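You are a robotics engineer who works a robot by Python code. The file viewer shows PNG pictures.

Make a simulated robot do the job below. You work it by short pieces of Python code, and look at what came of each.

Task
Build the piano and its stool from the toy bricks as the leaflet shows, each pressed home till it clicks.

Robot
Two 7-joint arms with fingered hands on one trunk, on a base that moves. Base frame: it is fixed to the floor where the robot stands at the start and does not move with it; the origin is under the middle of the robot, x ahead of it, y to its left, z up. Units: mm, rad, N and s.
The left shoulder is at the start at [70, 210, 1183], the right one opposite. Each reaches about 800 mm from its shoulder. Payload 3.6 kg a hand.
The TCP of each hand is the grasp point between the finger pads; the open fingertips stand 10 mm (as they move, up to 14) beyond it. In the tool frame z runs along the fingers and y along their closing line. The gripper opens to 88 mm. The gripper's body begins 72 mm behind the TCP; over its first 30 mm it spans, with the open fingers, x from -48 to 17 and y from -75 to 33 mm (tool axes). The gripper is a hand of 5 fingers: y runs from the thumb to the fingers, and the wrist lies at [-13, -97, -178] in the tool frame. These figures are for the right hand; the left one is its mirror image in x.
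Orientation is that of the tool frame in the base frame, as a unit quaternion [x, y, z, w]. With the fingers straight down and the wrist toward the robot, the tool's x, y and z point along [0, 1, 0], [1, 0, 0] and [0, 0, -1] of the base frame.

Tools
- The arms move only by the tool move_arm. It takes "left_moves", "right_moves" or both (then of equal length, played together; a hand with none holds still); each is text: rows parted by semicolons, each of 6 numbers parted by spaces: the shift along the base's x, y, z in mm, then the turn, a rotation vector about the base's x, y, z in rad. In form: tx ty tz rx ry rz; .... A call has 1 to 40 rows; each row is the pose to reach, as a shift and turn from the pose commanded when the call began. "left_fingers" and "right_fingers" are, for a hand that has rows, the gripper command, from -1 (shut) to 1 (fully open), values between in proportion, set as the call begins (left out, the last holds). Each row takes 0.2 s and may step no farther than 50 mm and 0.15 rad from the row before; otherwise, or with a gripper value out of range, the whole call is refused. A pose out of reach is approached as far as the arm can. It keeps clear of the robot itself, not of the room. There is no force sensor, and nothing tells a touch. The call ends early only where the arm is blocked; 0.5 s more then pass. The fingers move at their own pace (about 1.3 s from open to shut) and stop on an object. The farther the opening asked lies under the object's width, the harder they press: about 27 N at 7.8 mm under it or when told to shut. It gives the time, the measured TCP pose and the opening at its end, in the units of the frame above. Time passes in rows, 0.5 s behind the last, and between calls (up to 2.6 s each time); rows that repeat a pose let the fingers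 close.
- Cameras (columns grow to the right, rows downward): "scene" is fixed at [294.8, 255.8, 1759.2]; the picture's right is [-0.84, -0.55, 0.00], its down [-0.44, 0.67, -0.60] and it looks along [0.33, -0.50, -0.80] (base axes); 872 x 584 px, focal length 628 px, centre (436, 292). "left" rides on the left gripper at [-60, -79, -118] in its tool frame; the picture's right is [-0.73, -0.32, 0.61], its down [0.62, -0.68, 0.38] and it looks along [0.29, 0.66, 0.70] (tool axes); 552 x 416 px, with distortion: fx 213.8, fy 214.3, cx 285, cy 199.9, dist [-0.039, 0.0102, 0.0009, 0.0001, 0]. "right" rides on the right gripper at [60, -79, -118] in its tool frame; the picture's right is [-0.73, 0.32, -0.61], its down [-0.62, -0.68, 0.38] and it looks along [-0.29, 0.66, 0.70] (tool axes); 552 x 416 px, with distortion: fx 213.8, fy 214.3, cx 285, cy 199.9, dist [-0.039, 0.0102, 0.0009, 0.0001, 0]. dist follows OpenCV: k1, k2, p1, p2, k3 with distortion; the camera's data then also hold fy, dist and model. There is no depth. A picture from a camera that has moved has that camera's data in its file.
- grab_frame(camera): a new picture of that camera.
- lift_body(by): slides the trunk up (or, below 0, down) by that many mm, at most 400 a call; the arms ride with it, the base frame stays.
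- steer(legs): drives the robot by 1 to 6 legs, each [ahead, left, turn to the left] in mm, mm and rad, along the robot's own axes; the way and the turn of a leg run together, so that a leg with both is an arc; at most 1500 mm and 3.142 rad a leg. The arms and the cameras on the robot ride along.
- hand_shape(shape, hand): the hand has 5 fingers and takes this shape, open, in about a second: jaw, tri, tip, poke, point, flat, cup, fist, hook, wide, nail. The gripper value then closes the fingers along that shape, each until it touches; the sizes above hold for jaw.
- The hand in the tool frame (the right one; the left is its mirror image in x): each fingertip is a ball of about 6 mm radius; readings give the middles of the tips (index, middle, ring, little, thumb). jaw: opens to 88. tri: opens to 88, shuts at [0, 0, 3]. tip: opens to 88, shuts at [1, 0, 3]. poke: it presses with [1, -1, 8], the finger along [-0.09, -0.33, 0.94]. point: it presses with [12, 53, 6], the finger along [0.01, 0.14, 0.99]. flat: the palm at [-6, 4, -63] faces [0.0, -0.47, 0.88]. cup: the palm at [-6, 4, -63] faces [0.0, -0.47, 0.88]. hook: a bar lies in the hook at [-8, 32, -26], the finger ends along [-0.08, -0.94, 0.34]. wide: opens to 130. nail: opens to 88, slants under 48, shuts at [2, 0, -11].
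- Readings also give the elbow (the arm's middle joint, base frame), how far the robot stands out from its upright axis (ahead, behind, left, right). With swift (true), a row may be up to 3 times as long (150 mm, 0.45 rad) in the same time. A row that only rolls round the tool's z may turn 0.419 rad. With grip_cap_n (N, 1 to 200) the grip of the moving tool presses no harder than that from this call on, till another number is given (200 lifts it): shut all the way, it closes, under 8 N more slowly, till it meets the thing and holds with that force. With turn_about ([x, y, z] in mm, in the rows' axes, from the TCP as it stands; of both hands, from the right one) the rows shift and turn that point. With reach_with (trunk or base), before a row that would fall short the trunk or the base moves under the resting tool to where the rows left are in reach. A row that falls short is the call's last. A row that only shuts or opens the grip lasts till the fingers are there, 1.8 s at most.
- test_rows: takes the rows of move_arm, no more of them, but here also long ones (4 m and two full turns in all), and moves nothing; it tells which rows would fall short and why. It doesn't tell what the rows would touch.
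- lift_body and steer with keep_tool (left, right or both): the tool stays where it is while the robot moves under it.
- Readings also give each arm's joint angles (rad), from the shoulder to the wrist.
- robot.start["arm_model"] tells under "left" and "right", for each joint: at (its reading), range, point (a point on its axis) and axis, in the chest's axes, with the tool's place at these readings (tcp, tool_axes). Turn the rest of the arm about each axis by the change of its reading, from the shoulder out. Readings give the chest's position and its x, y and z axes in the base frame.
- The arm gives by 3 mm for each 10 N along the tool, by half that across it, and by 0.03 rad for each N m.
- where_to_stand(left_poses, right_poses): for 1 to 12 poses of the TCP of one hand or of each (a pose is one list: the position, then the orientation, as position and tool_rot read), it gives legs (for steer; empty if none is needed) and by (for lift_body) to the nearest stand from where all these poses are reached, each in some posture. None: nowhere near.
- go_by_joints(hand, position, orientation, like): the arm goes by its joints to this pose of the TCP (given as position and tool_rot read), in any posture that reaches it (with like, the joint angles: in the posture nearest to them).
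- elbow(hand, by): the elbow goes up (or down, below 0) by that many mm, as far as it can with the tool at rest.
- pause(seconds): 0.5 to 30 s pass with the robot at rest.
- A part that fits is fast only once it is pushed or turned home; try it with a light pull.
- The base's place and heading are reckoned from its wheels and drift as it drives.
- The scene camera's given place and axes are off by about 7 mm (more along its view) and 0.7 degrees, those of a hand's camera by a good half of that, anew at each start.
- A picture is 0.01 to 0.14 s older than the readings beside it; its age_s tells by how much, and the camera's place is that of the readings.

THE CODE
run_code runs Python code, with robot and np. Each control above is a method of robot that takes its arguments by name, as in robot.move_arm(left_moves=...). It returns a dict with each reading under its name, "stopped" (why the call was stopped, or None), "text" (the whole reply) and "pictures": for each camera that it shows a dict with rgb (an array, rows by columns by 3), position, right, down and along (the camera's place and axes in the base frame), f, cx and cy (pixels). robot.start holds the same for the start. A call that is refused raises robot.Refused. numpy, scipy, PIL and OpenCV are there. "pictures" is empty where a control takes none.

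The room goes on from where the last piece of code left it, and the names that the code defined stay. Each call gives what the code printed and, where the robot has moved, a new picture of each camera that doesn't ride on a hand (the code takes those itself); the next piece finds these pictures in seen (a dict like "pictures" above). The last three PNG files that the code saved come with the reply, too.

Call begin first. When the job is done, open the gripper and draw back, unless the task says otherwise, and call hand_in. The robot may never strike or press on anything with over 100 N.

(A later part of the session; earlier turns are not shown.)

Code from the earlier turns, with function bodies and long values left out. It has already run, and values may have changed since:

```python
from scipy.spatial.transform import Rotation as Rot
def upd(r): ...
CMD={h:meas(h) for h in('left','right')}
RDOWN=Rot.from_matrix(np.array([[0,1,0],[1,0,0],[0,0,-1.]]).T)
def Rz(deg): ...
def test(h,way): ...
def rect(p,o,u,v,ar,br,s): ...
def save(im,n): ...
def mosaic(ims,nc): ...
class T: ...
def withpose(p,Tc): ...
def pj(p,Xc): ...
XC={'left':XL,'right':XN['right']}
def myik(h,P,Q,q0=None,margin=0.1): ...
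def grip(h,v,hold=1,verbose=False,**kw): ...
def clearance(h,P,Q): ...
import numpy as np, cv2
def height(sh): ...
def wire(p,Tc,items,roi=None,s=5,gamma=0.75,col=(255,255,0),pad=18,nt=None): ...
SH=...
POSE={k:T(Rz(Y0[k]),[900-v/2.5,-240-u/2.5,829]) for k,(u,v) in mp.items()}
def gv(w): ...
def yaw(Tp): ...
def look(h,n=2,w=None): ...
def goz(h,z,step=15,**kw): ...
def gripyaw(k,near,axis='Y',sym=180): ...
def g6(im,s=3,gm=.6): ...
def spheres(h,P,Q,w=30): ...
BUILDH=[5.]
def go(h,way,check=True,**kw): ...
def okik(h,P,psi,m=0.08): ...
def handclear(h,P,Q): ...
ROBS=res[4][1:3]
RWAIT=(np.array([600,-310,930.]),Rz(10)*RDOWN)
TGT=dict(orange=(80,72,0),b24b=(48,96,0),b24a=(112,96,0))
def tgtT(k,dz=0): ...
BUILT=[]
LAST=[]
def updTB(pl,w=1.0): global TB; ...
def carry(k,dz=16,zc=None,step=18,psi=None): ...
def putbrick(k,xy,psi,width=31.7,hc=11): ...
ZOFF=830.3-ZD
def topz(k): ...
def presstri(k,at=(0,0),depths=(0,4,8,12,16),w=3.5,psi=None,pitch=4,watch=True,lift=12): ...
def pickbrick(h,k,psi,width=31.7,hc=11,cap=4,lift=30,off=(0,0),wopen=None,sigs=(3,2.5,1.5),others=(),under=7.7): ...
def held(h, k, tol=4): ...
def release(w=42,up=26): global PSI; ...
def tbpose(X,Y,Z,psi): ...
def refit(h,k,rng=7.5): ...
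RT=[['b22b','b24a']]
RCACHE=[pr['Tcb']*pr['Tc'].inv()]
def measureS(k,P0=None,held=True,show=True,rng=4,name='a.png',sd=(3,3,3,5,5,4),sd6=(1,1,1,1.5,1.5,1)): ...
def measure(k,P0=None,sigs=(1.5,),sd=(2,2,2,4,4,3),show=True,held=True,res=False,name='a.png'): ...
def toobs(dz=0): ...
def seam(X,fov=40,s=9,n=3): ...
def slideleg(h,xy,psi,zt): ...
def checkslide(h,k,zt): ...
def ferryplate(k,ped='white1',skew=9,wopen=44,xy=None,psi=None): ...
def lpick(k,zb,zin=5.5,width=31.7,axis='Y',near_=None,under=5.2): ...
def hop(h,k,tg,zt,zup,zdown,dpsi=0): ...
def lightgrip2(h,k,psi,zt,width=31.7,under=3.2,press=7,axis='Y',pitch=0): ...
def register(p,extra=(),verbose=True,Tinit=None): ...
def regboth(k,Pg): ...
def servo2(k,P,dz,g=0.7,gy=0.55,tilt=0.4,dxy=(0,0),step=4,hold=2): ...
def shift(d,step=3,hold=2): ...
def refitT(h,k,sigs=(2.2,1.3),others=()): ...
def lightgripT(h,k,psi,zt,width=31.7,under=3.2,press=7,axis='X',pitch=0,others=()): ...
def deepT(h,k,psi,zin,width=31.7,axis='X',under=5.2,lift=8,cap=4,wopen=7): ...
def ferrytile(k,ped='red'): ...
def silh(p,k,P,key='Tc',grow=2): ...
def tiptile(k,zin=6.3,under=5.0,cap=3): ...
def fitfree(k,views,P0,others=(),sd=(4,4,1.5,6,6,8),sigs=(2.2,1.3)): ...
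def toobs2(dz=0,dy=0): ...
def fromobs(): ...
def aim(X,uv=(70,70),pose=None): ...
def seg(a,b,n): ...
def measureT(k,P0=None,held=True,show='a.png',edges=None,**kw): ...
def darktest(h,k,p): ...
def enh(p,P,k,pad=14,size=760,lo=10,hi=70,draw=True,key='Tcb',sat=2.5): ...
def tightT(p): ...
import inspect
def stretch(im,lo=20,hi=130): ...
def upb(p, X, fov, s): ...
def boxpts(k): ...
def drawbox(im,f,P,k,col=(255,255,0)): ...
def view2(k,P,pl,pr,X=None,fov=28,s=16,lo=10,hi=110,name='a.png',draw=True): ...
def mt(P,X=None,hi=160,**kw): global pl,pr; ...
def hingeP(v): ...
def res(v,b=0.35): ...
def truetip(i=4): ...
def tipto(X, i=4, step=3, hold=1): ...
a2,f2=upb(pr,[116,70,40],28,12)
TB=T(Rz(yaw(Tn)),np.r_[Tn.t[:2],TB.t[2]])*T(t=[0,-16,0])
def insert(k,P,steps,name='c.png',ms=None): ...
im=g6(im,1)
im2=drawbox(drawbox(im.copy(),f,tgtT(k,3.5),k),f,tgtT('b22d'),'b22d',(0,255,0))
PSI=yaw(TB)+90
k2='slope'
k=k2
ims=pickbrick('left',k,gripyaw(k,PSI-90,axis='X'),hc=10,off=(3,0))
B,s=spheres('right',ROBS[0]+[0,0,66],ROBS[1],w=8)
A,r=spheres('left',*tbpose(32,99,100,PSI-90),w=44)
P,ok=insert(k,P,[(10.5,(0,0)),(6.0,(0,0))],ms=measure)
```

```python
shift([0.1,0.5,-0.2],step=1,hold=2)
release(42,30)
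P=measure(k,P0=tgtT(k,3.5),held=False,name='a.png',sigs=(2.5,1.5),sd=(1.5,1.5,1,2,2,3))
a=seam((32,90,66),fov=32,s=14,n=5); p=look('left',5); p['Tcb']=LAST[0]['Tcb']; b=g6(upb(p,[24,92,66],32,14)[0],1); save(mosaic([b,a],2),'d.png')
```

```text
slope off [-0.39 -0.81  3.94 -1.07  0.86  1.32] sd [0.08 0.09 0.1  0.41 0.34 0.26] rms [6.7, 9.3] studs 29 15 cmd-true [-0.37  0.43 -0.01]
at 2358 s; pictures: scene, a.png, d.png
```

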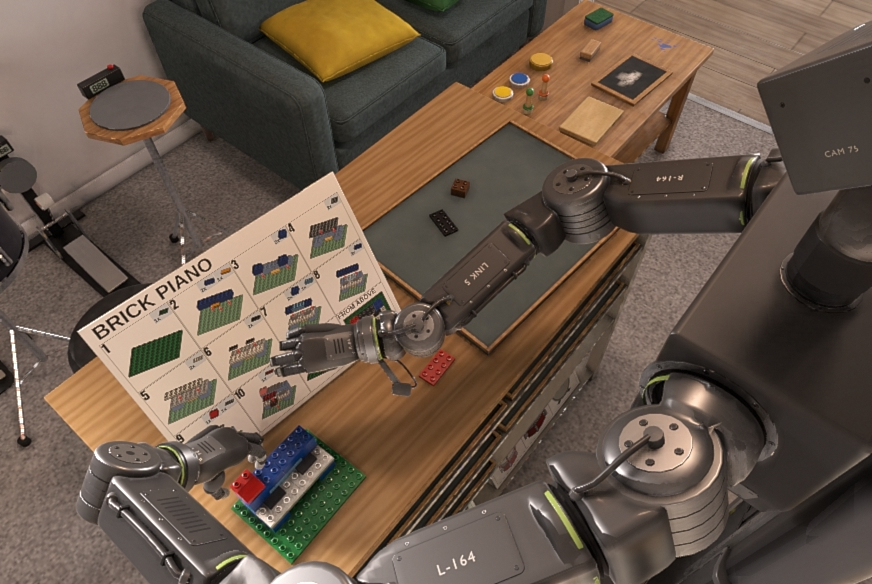

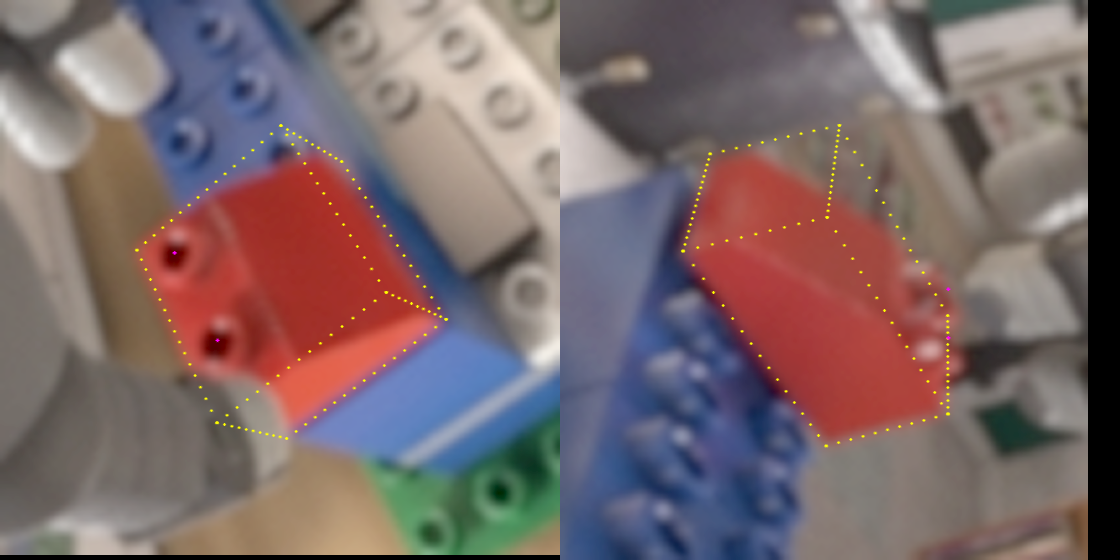

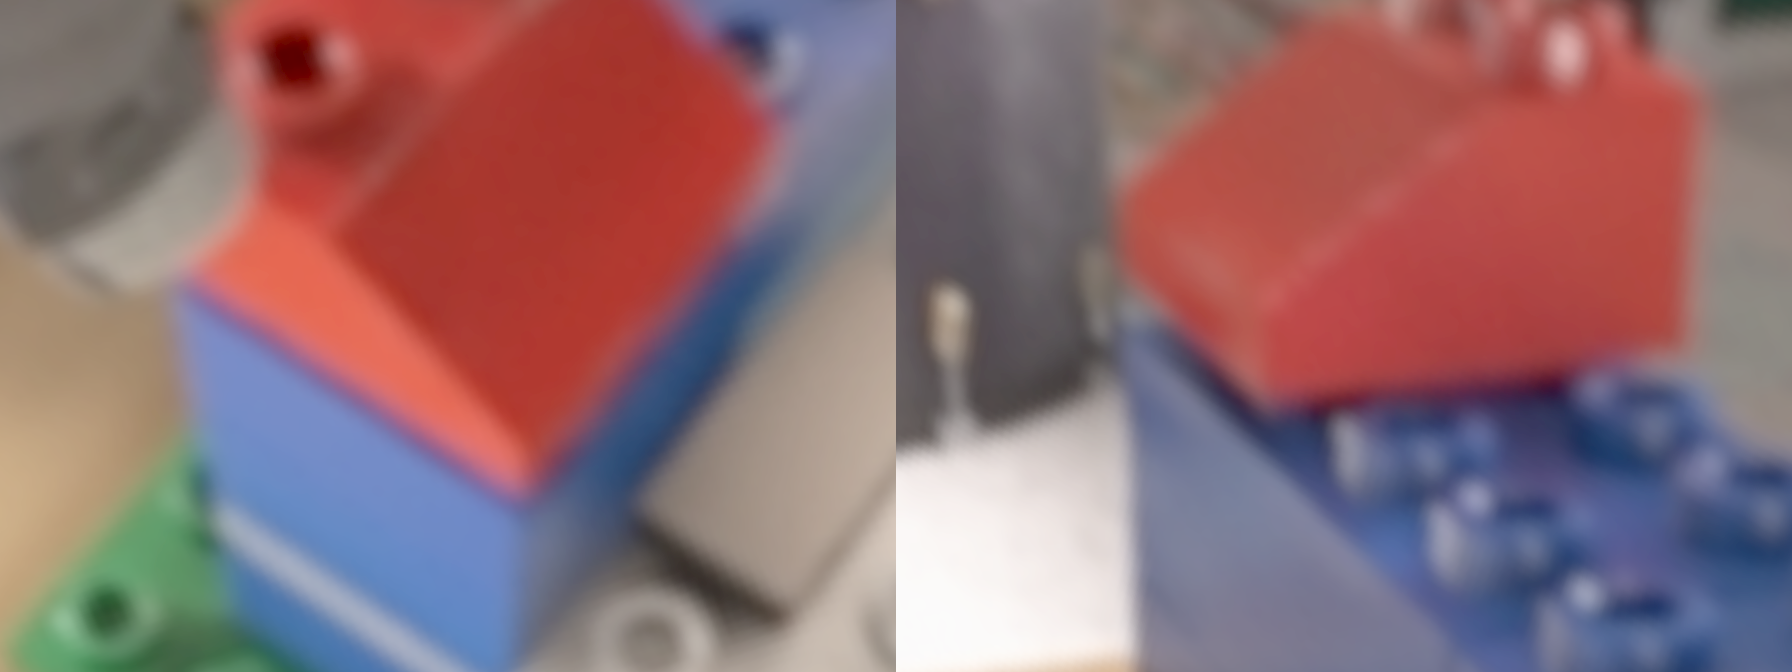

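```python
updTB(LAST[0]); PSI=yaw(TB)+90; print(topz(k)-TB.t[2],ZOFF)
goz('left',CMD['left'][0][2]+6,verbose=False)
upd(robot.hand_shape(shape='tip',hand='left')); grip('left',gv(3),hold=3,grip_cap_n=200)
ims=presstri(k,at=(0,5.0),depths=(-3,-1,1,3,5,7),w=3,psi=PSI-90,pitch=1.5,lift=16); save(mosaic(ims,3),'e.png')
P=measure(k,P0=tgtT(k,1),held=False,name='b.png',sigs=(2.5,1.5),sd=(1.5,1.5,2,3,3,3))
```

```text
87.80000000000007 8.5
slope (0, 5.0) d-3: z+3.8 F3 | d-1: z+2.5 F5 | d1: z+2.7 F12 | d3: z+0.5 F12 | d5: z+0.6 F19 | d7: z-0.9 F20 | w 3.9 idx [-1.3  7.2  3.6] mid [  7.5  -2.6 -39.9] th [-0.7 -6.9  1.9]
slope off [-0.07 -0.73  2.08 -5.31  0.98  1.63] sd [0.09 0.09 0.11 0.5  0.36 0.33] rms [7.6, 10.7] studs 30 16 cmd-true [-0.81  1.02 -0.67]
at 2373 s; pictures: scene, e.png, b.png
```

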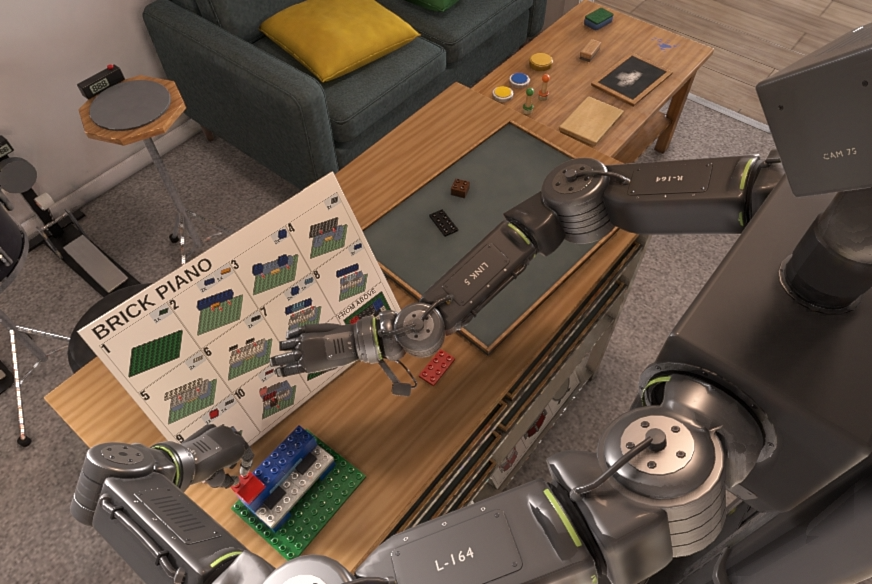

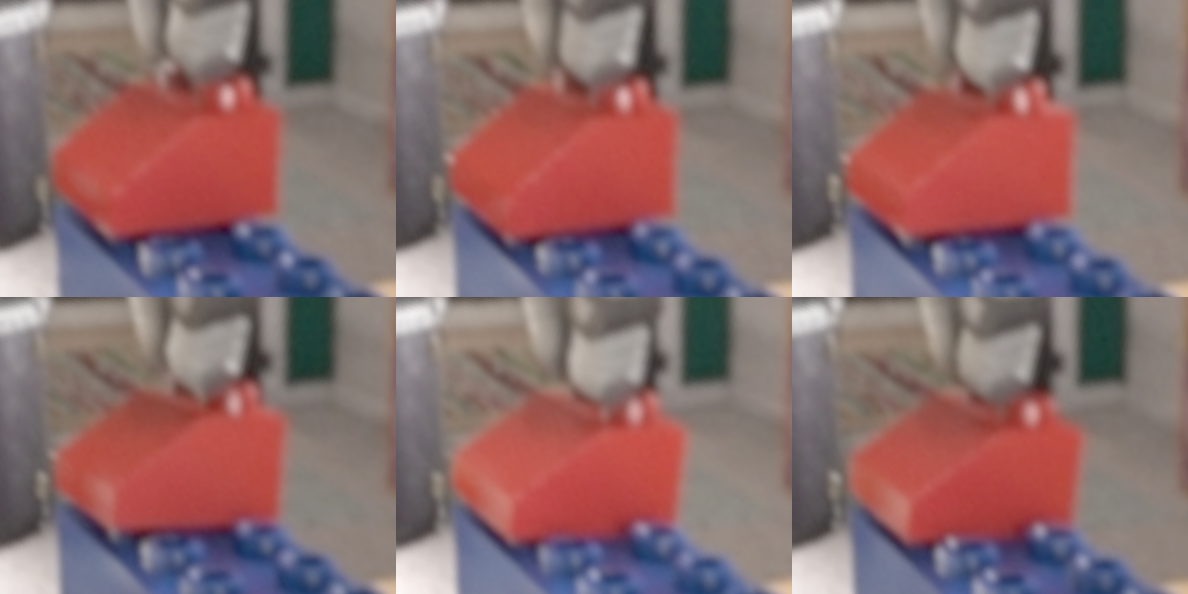

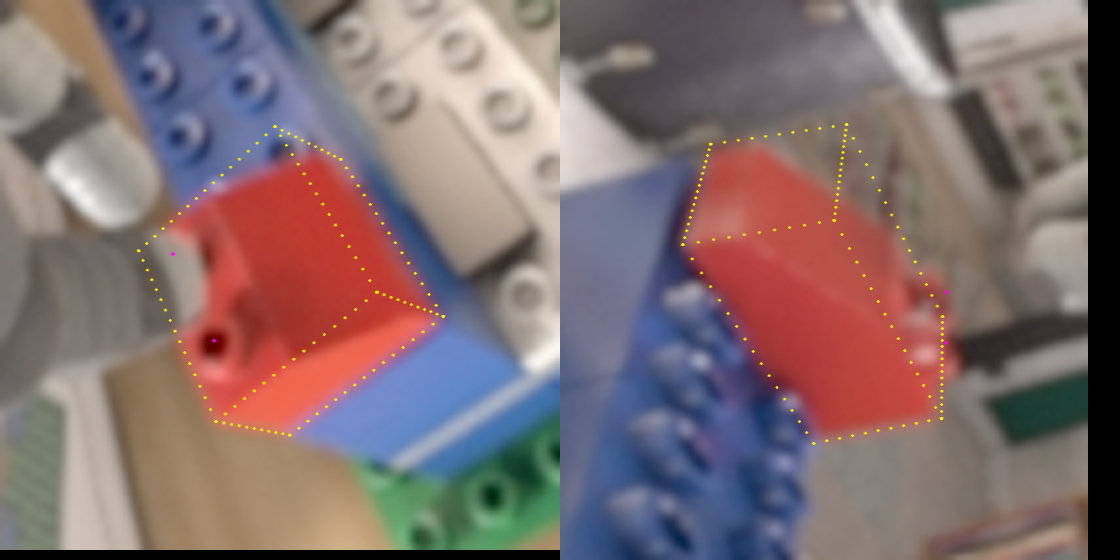

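```python
updTB(LAST[0]); PSI=yaw(TB)+90
ims=presstri(k,at=(0,-2.5),depths=(1,3,5,7,9,11),w=3,psi=PSI-90,pitch=1.5,lift=16); save(mosaic(ims,3),'e.png')
P=measure(k,P0=tgtT(k,0.5),held=False,name='a.png',sigs=(2.5,1.5),sd=(1.5,1.5,2,3,3,3))
```

```text
slope (0, -2.5) d1: z-0.8 F1 | d3: z-2.6 F1 | d5: z-4.0 F3 | d7: z-4.1 F10 | d9: z-4.4 F15 | d11: z-5.1 F20 | w 5.8 idx [-1.1  8.1  3.2] mid [  7.5  -2.6 -39.9] th [-1.1 -9.3  3.2]
slope off [ 0.22 -0.51  1.28  1.61 -1.39  1.44] sd [0.1  0.1  0.14 0.49 0.39 0.3 ] rms [6.0, 10.1] studs 27 16 cmd-true [ 1.27  1.07 -0.03]
at 2383 s; pictures: scene, e.png, a.png
```

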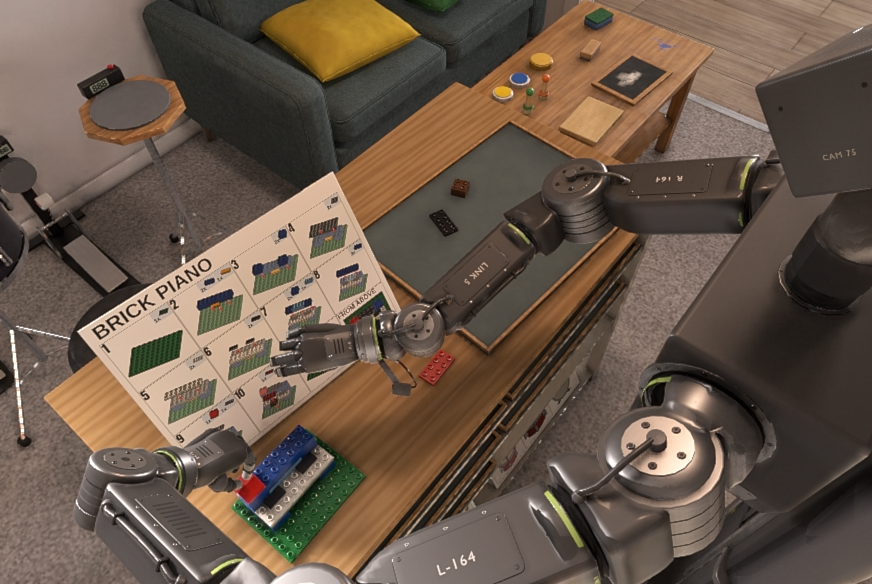

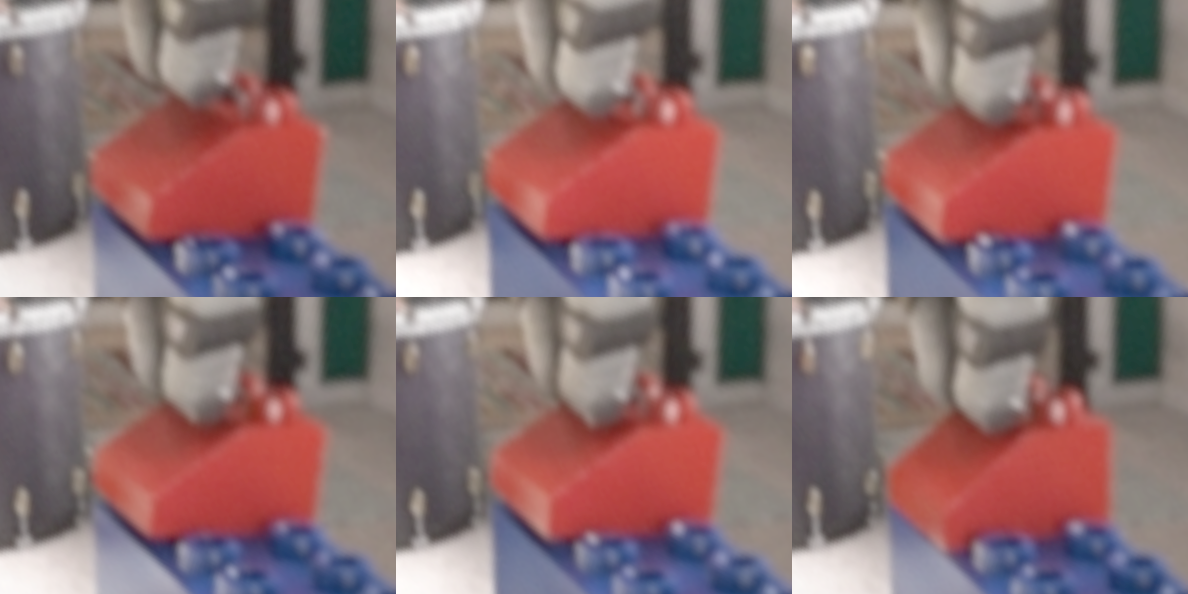

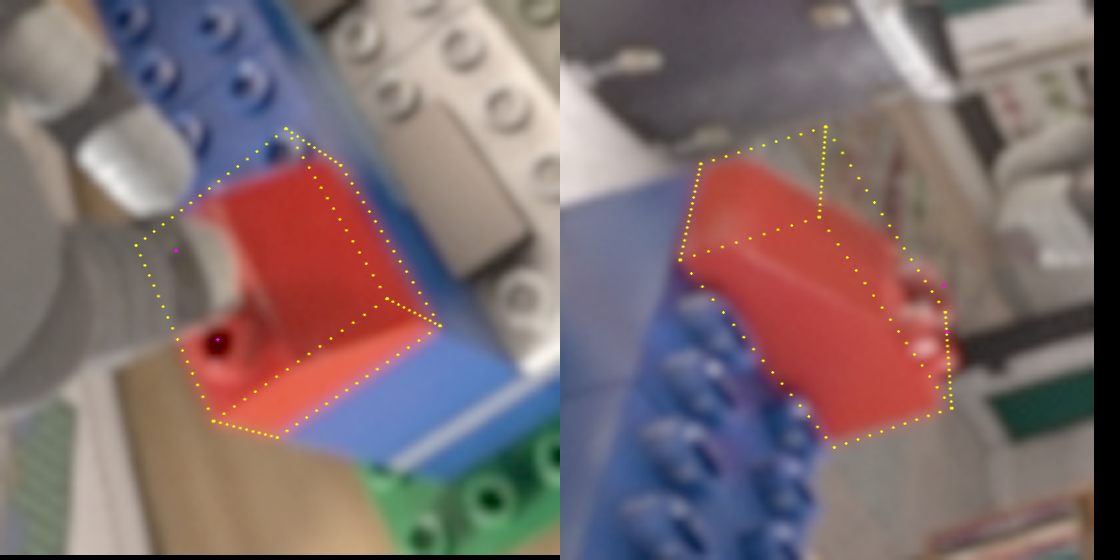

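```python
updTB(LAST[0]); PSI=yaw(TB)+90
ims=presstri(k,at=(0.5,-1.2),depths=(6,9,11,13,15),w=2,psi=PSI-90,pitch=0.5,lift=16); save(mosaic(ims,3),'e.png')
P=measure(k,P0=tgtT(k,0.5),held=False,name='b.png',sigs=(2.5,1.5),sd=(1.5,1.5,2,3,3,3))
```

```text
slope (0.5, -1.2) d6: z-1.6 F15 | d9: z-1.5 F25 | d11: z-2.2 F29 | d13: z-2.1 F36 | d15: z-2.2 F43 | w 2.8 idx [-1.1  6.7  4.3] mid [  7.1  -2.5 -38.6] th [-0.2 -6.6  2.3]
slope off [ 0.11 -0.77  0.8   1.13  0.23  1.09] sd [0.1  0.11 0.16 0.53 0.39 0.34] rms [6.4, 10.3] studs 29 16 cmd-true [-0.25 -0.13 -0.46]
at 2394 s; pictures: scene, e.png, b.png
```

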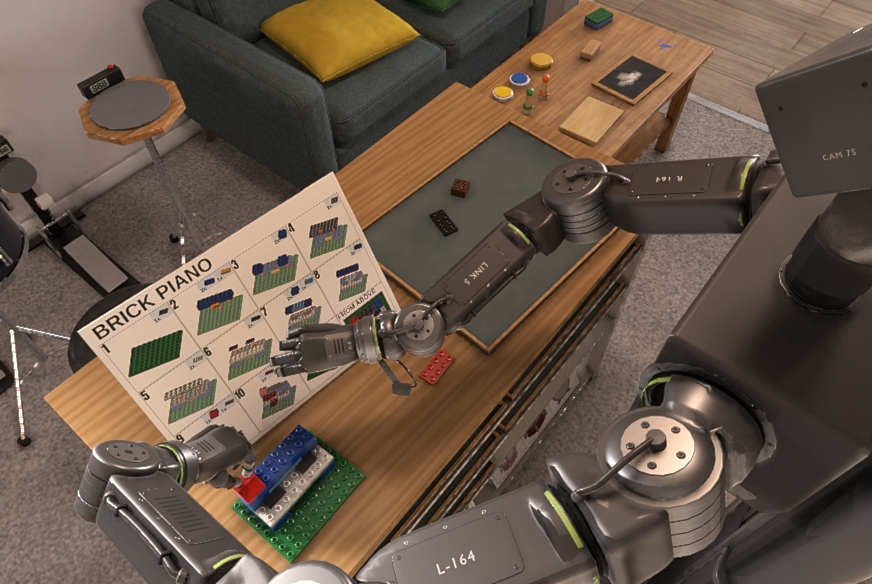

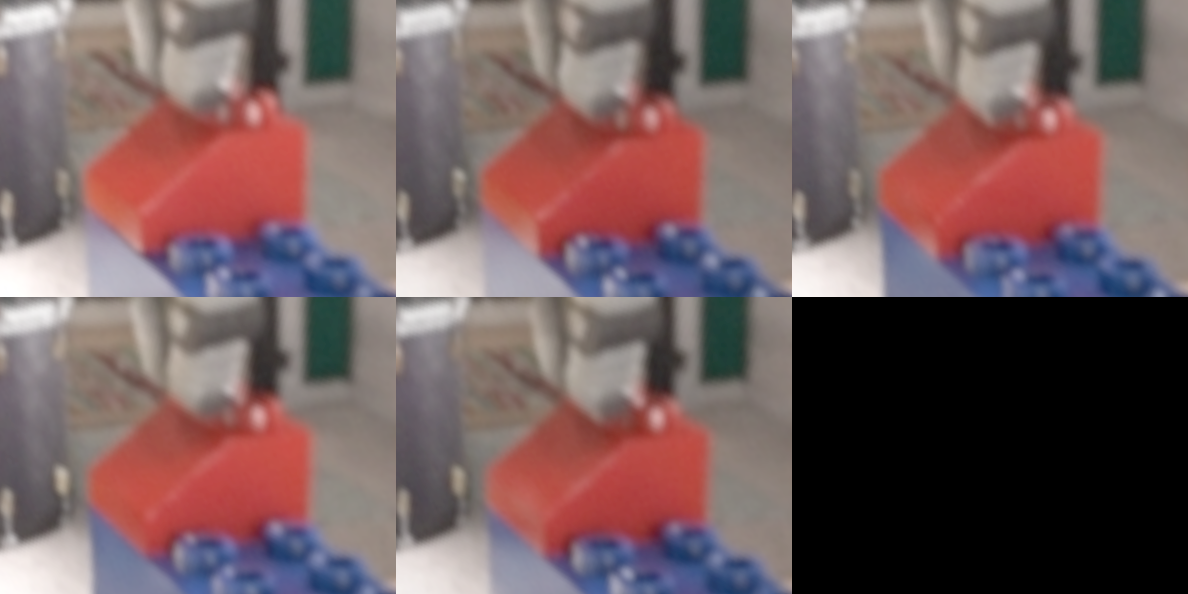

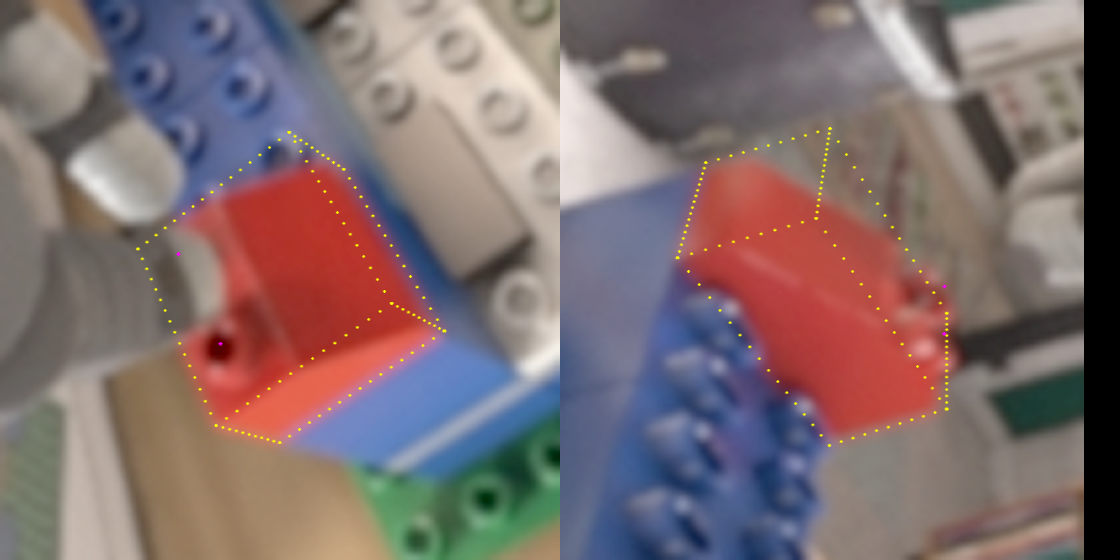

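```python
updTB(LAST[0]); PSI=yaw(TB)+90
Pv,Qv=tbpose(-32,135,18,PSI-90); print(Pv,clearance('left',Pv,Qv),okik('left',Pv,PSI-90))
go('left',[(np.r_[CMD['left'][0][:2],945],None),(np.r_[Pv[:2],945],Qv),(Pv,None)],step=18,hold=2,verbose=False)
p=look('left',8); register(p)
im,f=upb(p,[16,90,48],58,10); im=g6(im,1); 
im2,f2=upb(p,[16,96,66],26,22); im2=g6(im2,1); im3=drawbox(drawbox(im2.copy(),f2,tgtT(k),k),f2,tgtT('b24c'),'b24c',(0,255,0))
save(im,'c.png'); save(mosaic([im2[:,150:1000],im3[:,150:1000]],2),'d.png')
```

```text
[727.91 220.4  846.2 ] (14, 16) False
Traceback (most recent call last):
  File "code308", line 3, in <module>
    go('left',[(np.r_[CMD['left'][0][:2],945],None),(np.r_[Pv[:2],945],Qv),(Pv,None)],step=18,hold=2,verbose=False)
    ~~^^^^^^^^^^^^^^^^^^^^^^^^^^^^^^^^^^^^^^^^^^^^^^^^^^^^^^^^^^^^^^^^^^^^^^^^^^^^^^^^^^^^^^^^^^^^^^^^^^^^^^^^^^^^^
  File "code70", line 8, in go
    if not t.startswith('every'): raise RuntimeError(t[:500])
                                  ^^^^^^^^^^^^^^^^^^^^^^^^^^^
RuntimeError: left hand would fall short: row 2, 3 (row 2: joint 5, 6 at its end (1 is at the shoulder); short by 28.0 mm and 0.0 rad; no clear posture reaches the last pose from here; it does with the base 71.0 mm ahead and 71.0 to the left; it does with the tool turned by [0.349, -0.401, 0.0] rad about the base axes; with reach_with the robot looks for a place from which the rows are in reach)
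left fingertips at the last pose, as now bent (base frame): [[726.0, 214.0, 843.0], [735.0, 223.0, 885.0], [749.0,
at 2394 s; pictures: scene
```

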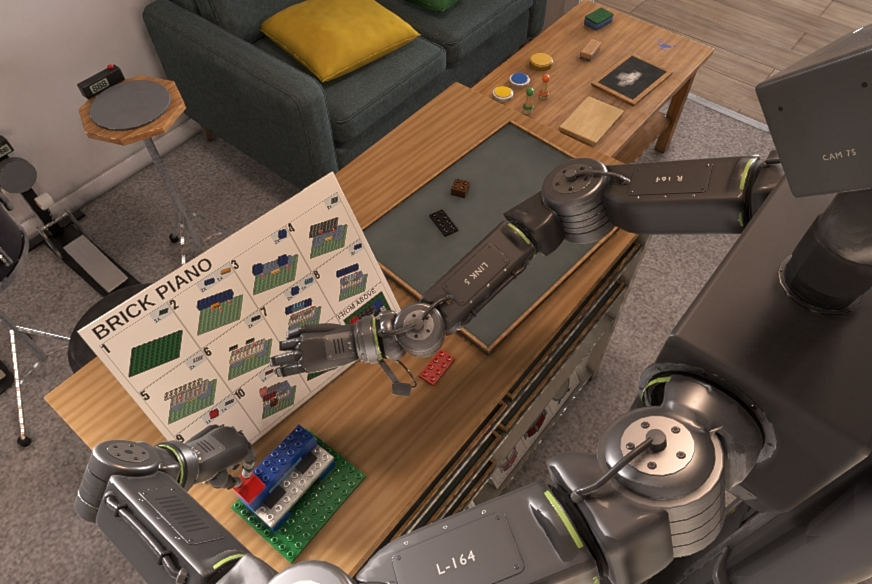

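```python
def buildclear(h,P,Q,w=6):
    A,r=spheres(h,P,Q,w=w); A=TB.inv()(A); d=[]
    for lo,hi in [((0,0,-7),(160,128,5))]+[(np.array(TGT[n])-[8*SH[n][0],8*SH[n][1],0],np.array(TGT[n])+[8*SH[n][0],8*SH[n][1],height(SH[n])+4.5]) for n in set(BUILT+[k])]:
        d.append((np.linalg.norm(np.maximum(0,np.maximum(np.array(lo)-A,A-np.array(hi))),axis=1)-r).min())
    return min(d),(A[:,2]-r).min()+6.4
def viewsearch(h,X,nrm,psis,n=4000,dist=(90,150),elev=(5,35),seed=0,tilt=35,top=4,az=45):
    rng=np.random.default_rng(seed); Xw=TB(np.array(X,float)); a0=np.degrees(np.arctan2(nrm[1],nrm[0])); out=[]
    pm=look(h,1); msk=pm['mask']
    for i in range(n):
        a=np.radians(a0+rng.uniform(-az,az)); e=np.radians(rng.uniform(*elev)); d=rng.uniform(*dist)
        C=TB(np.array(X)+d*np.array([np.cos(a)*np.cos(e),np.sin(a)*np.cos(e),np.sin(e)]))
        Q=Rz(rng.uniform(*psis))*Rot.from_euler('xy',rng.uniform(-tilt,tilt,2),degrees=True)*RDOWN
        P=C-Q.apply(XC[h].t); Tc=T(Q,P)*XC[h]; x=Tc.inv()(Xw)
        if x[2]<30: continue
        u=pj(pm,x)
        if not(55<u[0]<497 and 55<u[1]<361): continue
        if not msk[int(u[1])-45:int(u[1])+45:9,int(u[0])-45:int(u[0])+45:9].all(): continue
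        bc,tc=buildclear(h,P,Q)
        if bc<16 or tc<14 or clearance(h,P,Q)[0]<28: continue
        out.append((x[2]/np.cos(e)/np.cos(a-np.radians(a0))**0.5+np.degrees(e)*1.5+d*0.5,P,Q,np.degrees(e),d,np.degrees(a)-a0,u))
    out.sort(key=lambda o:o[0]); res=[]
    for o in out[:80]:
        if myik(h,o[1],o[2],margin=0.1) is not None:
            res.append(o); print(round(o[0]),o[1].round(),(o[2]*RDOWN.inv()).as_euler('ZYX',degrees=True).round(),'elev',round(o[3]),'d',round(o[4]),'az',round(o[5]),o[6].round(),'clear',np.round(buildclear(h,o[1],o[2])),clearance(h,o[1],o[2]),handclear(h,o[1],o[2]))
            if len(res)>=top: break
    print(len(out)); return res
pm=look('left',1); print(pm['mask'].dtype,pm['mask'].mean(),pm['mask'][10,500],pm['mask'][250,50])
res=viewsearch('left',[16,96,50],(-1,0),(-100,0),n=6000)
```

```text
bool 0.24479602146042365 False True
0
at 2394 s; pictures: none, as the robot has not moved
```

```python
VS=inspect.getsource(viewsearch).replace("msk=pm['mask']","msk=~pm['mask']"); exec(VS,globals())
res=viewsearch('left',[16,96,50],(-1,0),(-100,0),n=6000)
```

```text
201 [765. 262. 870.] [-28. -34.  -0.] elev 22 d 125 az 38 [479. 109.] clear [82. 34.] (46, 16) 212
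205 [785. 251. 905.] [-52. -32.  24.] elev 28 d 126 az 31 [490.  75.] clear [80. 69.] (30, 48) 180
210 [761. 256. 863.] [-13. -31. -12.] elev 29 d 117 az 41 [493. 158.] clear [68. 28.] (46, 9) 217
212 [759. 233. 855.] [ -2. -29. -29.] elev 32 d 106 az 44 [464. 218.] clear [49. 20.] (30, 0) 205
20
at 2394 s; pictures: none, as the robot has not moved
```

```python
res=viewsearch('left',[16,96,50],(-1,0),(-110,10),n=40000,dist=(100,170),tilt=50,top=8,seed=1,elev=(8,32))
```

```text
145 [786. 248. 876.] [-35. -45.   9.] elev 12 d 104 az 34 [492.  74.] clear [65. 39.] (32, 16) 199
164 [781. 189. 941.] [-87. -41.  49.] elev 22 d 102 az 28 [488. 122.] clear [52. 66.] (38, 48) 112
167 [776. 224. 920.] [-61. -46.  36.] elev 17 d 104 az 41 [470. 124.] clear [59. 59.] (36, 41) 152
176 [767. 244. 865.] [-26. -42.  -3.] elev 14 d 110 az 43 [449. 122.] clear [65. 28.] (29, 7) 201
179 [773. 259. 865.] [-28. -32.   5.] elev 23 d 109 az 38 [483.  86.] clear [66. 29.] (42, 11) 205
180 [776. 258. 915.] [-62. -46.  36.] elev 11 d 133 az 31 [469.  66.] clear [80. 53.] (51, 35) 186
187 [772. 178. 915.] [-81. -39.  34.] elev 23 d 104 az 31 [432. 166.] clear [37. 70.] (28, 52) 103
189 [758. 202. 921.] [-79. -41.  46.] elev 12 d 113 az 43 [408. 154.] clear [36. 53.] (50, 34) 121
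617
at 2394 s; pictures: none, as the robot has not moved
```

```python
from scipy.spatial.transform import Slerp
def waycheck(h,way,n=8):
    P0,Q0=CMD[h]; worst=[1e9]*5
    for P1,Q1 in way:
        Q1=Q0 if Q1 is None else Q1; P1=np.array(P1,float); sl=Slerp([0,1],Rot.concatenate([Q0,Q1]))
        for t in np.linspace(0,1,n)[1:]:
            P=P0+(P1-P0)*t; Q=sl(t); c=list(clearance(h,P,Q))+list(buildclear(h,P,Q))+[handclear(h,P,Q)]; worst=np.minimum(worst,c)
        P0,Q0=P1,Q1
    return np.round(worst)
Pv,Qv=res[5][1],res[5][2]; L0=(np.array([660,200,960.]),Rz(PSI-80)*RDOWN)
way=[(np.r_[CMD['left'][0][:2],955],None),L0,(np.array([730,262,950.]),Qv),(Pv,None)]
print(waycheck('left',way[:1]),waycheck('left',way)); t=test('left',way); print(t[:200])
if t.startswith('every'):
    go('left',way,step=20,astep=0.1,hold=2,verbose=False)
    p=look('left',8); p['Tcb']=TB.inv()*p['Tc']
    im,f=upb(p,[16,86,44],62,10); save(g6(im,1),'c.png')
    save(g6(p['rgb'],1.5),'d.png')
```

```text
[ 91. 112.  13. 107.  56.] [51. 35. 13. 53. 56.]
every row is in reach
left fingertips at the last pose, as now bent (base frame): [[780.0, 253.0, 918.0], [747.0, 275.0, 938.0], [748.0, 289.0, 945.0], [749.0, 299.0, 951.0], [775.0, 263.0, 907.0]]
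at 2399 s; pictures: scene, c.png, d.png
```

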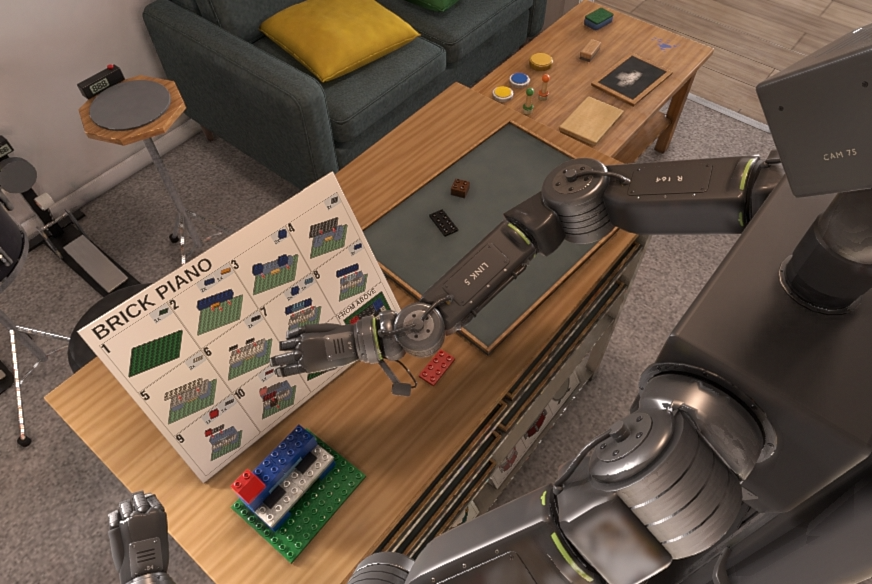

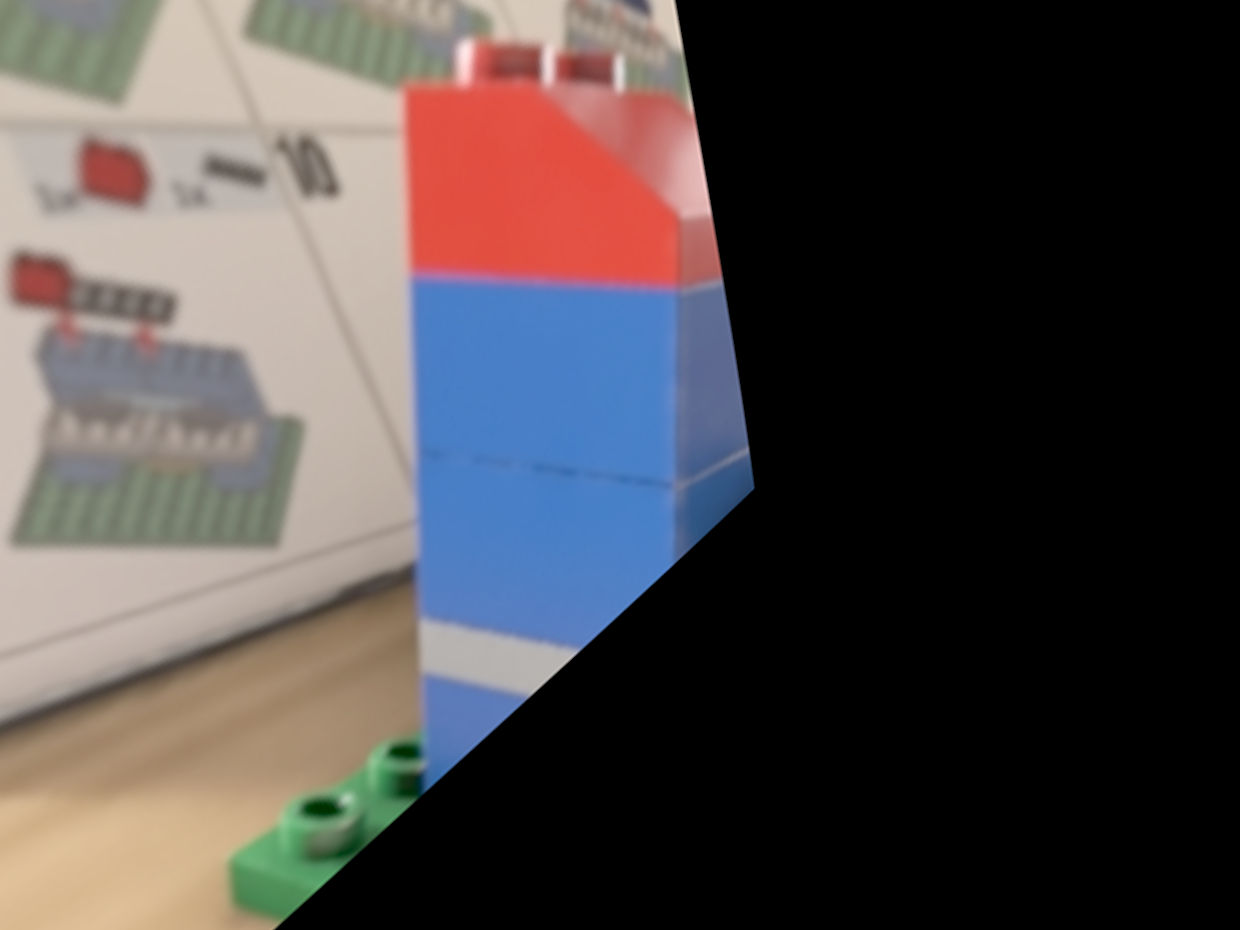

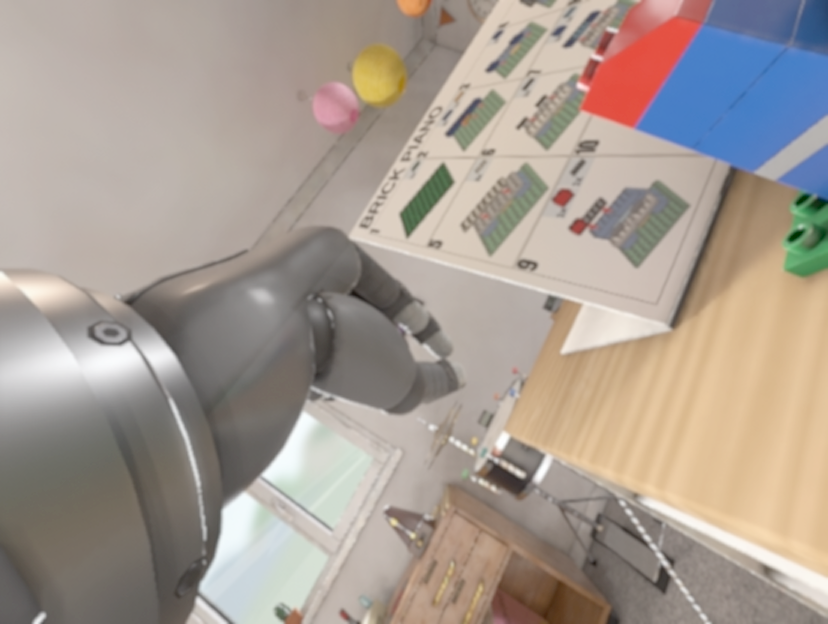

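```python
def face(p,O,u,v,ur,vr,s=10): return rect(withpose(p,p['Tcb']),np.array(O,float),np.array(u,float),np.array(v,float),ur,vr,s)
def gapw(im,row,half=25,s=10,nb=4):
    L=((im.astype(float)/255)**2.2)[...,2]; out=[]
    for seg in np.array_split(np.arange(L.shape[1]),nb):
        pr_=L[row-half-10:row+half+10][:,seg].mean(1); x=np.arange(len(pr_)); m=(x<10)|(x>=len(x)-10); base=np.polyval(np.polyfit(x[m],pr_[m],1),x)
        out.append(round(float((1-pr_/base)[10:-10].sum()/s),2))
    return out
im=face(p,(16.15,96,44.8),(0,-1,0),(0,0,1),(-20,20),(-25,42)); save(g6(im,1.3),'e.png')
col=im[380:460,120:300,2].astype(float).mean(1); r0=380+int(np.argmin(col-cv2.GaussianBlur(col[:,None],(0,0),12)[:,0])); print(r0,gapw(im[:,70:340],r0,half=14))
```

```text
441 [0.17, 0.21, 0.31, 0.3]
at 2399 s; pictures: e.png
```

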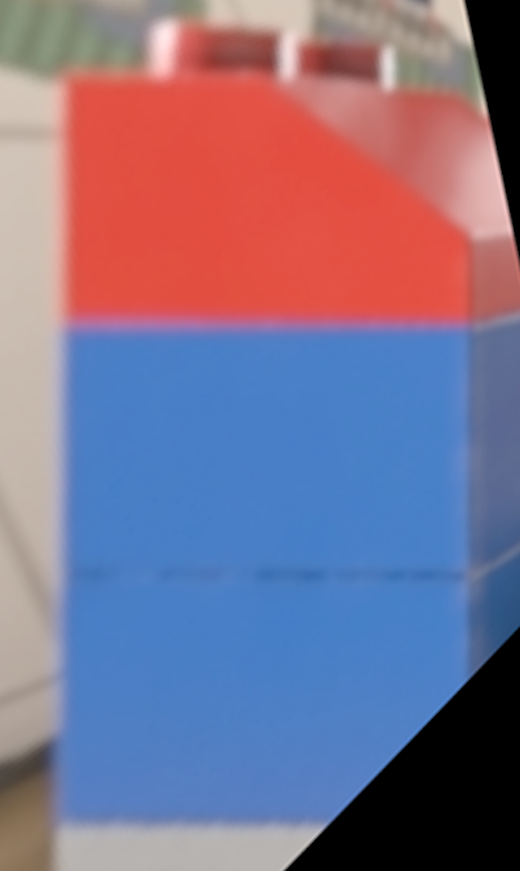

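```python
pr=look('right',10); register(pr,verbose=True)
imr=face(pr,(143.85,96,44.8),(0,1,0),(0,0,1),(-50,20),(-48,24)); save(g6(imr,1.3),'e.png')
col=imr[200:290,400:600,2].astype(float).mean(1); r0=200+int(np.argmin(col-cv2.GaussianBlur(col[:,None],(0,0),12)[:,0])); print(r0,gapw(imr[:,370:630],r0,half=14))
v=np.ascontiguousarray(imr[540:640].transpose(1,0,2)); col=v[300:380,:,2].astype(float).mean(1); r1=300+int(np.argmin(col-cv2.GaussianBlur(col[:,None],(0,0),12)[:,0])); print(r1,gapw(v,r1,half=14,nb=2))
```

```text
reg right 16 studs 0.22 px; plate centre seen off by [ 1.41 -2.78 -0.03] rot [ 0.13 -0.46 -0.08]
231 [0.2, 0.17, 0.16, 0.07]
code313:6: RuntimeWarning: invalid value encountered in divide
  out.append(round(float((1-pr_/base)[10:-10].sum()/s),2))
300 [nan, nan]
at 2399 s; pictures: e.png
```

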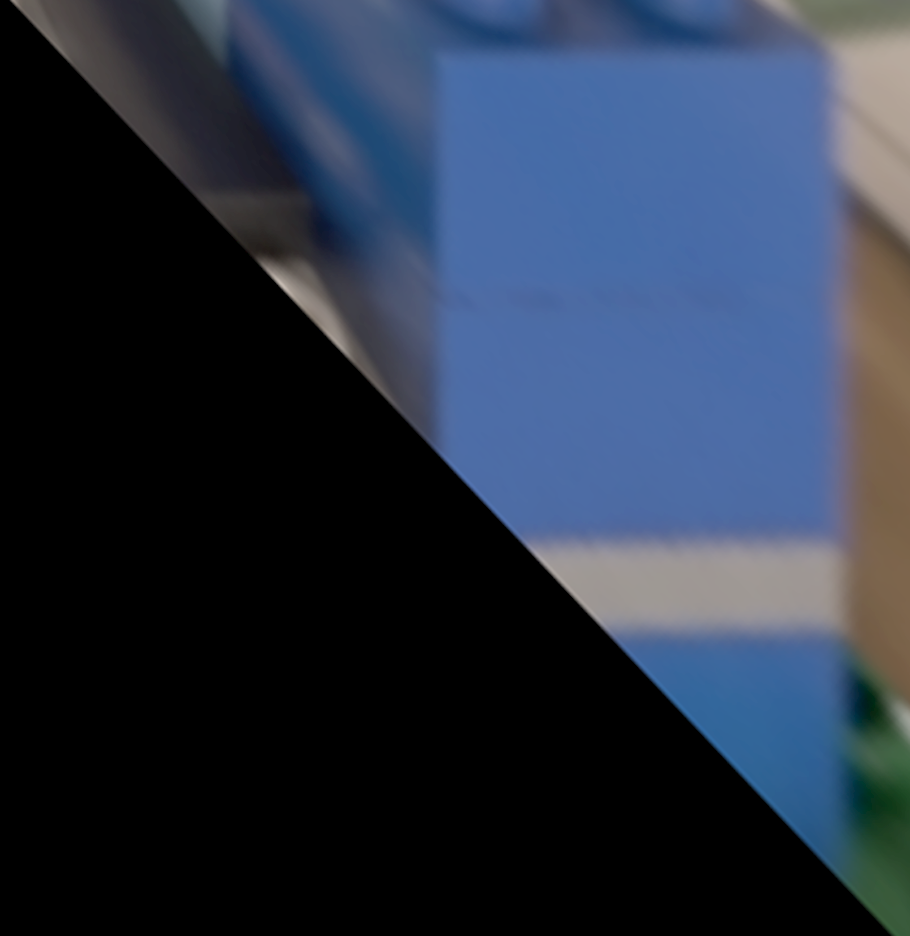

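```python
BUILT.append(k); BUILDH[0]=87.6
way=[(np.array([730,262,950.]),None),L0]; print(waycheck('left',way))
go('left',way,step=20,astep=0.1,hold=1,verbose=False)
go('right',[(CMD['right'][0]+[0,-32,-12],None)],step=12,hold=1,verbose=False); RCACHE[:]=[]
way=[tbpose(128,88,125,PSI-90),tbpose(128,88,90,PSI-90)]; print(waycheck('left',way))
def rgap():
    pr=look('right',10); register(pr,verbose=False); imr=face(pr,(143.85,96,44.8),(0,1,0),(0,0,1),(-20,20),(-24,24))
    col=imr[200:290,100:300,2].astype(float).mean(1); r0=200+int(np.argmin(col-cv2.GaussianBlur(col[:,None],(0,0),12)[:,0])); print(len(pr['obs']),r0,gapw(imr[:,70:330],r0,half=14)); return g6(imr,1)
i0=rgap()
```

```text
[ 57.  40.  33.  58. 100.]
[74. 88.  8. 82. -4.]
11 232 [0.17, 0.18, 0.18, 0.14]
at 2404 s; pictures: scene
```

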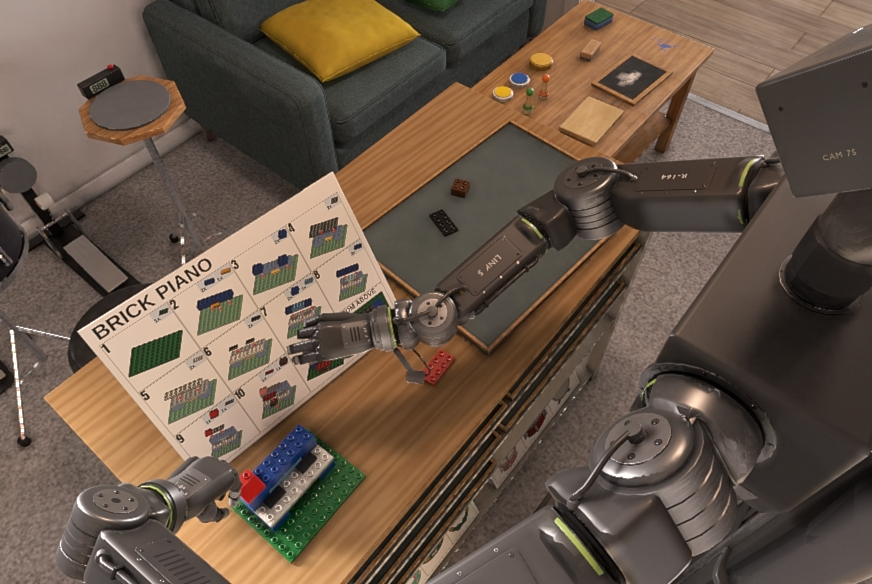

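```python
go('left',[((620,200,975),Rz(PSI)*RDOWN)],step=20,astep=0.12,verbose=False)
upd(robot.hand_shape(shape='tri',hand='left')); grip('left',gv(46),hold=1)
fromobs()
```

```text
at 2414 s; pictures: scene
```

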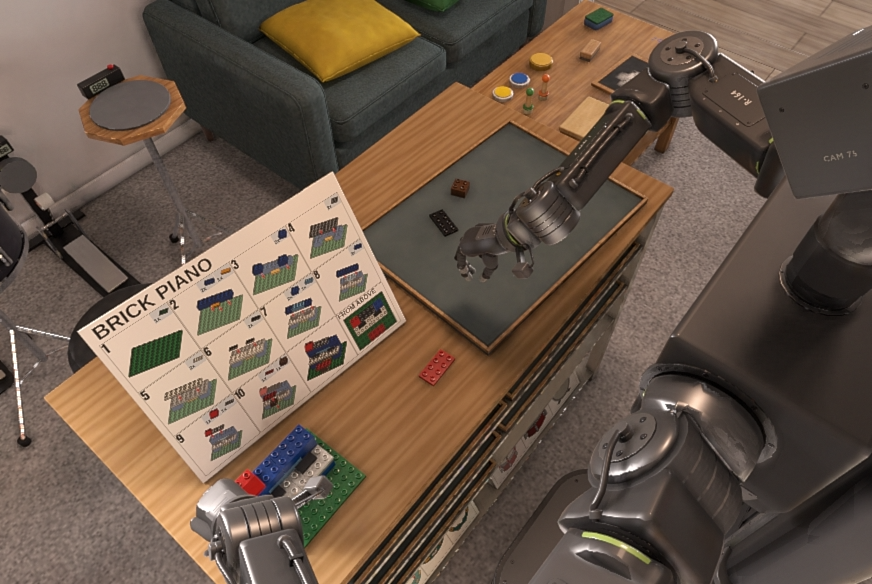

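```python
k='blk'; h='right'
go(h,[(np.r_[POSE[k].t[:2],900],Rz(-26)*RDOWN),(np.r_[POSE[k].t[:2],866],None)],fingers=gv(76),step=28,hold=2,grip_cap_n=4,verbose=False)
p=refit(h,k); print(POSE[k]); im0=wire(p,p['Tc'],[(SH[k],POSE[k])],s=3,gamma=.6,pad=60)
k2='brown'
ims=pickbrick('right',k2,gripyaw(k2,10,sym=90),wopen=45,hc=12)
ok=held('right',k2); save(mosaic([im0]+ims,3),'e.png')
```

```text
blk studs [8] score [np.float32(0.46)] px 0.16 d [-0.  0. -0.  0.  0. -0.]
T(t=[ 760.02 -455.48  830.3 ], ypr=[-26.67   0.     0.  ])
brown T(t=[ 780.41 -549.49  830.3 ], ypr=[13.49  0.    0.  ]) d [ 0.61  0.63 -0.24] sd [0.1  0.1  0.34] rms [4.9]
brown gap 28.4 w 28.2
 in hand: dz [0.7] rms [4.6]
at 2427 s; pictures: scene, e.png
```

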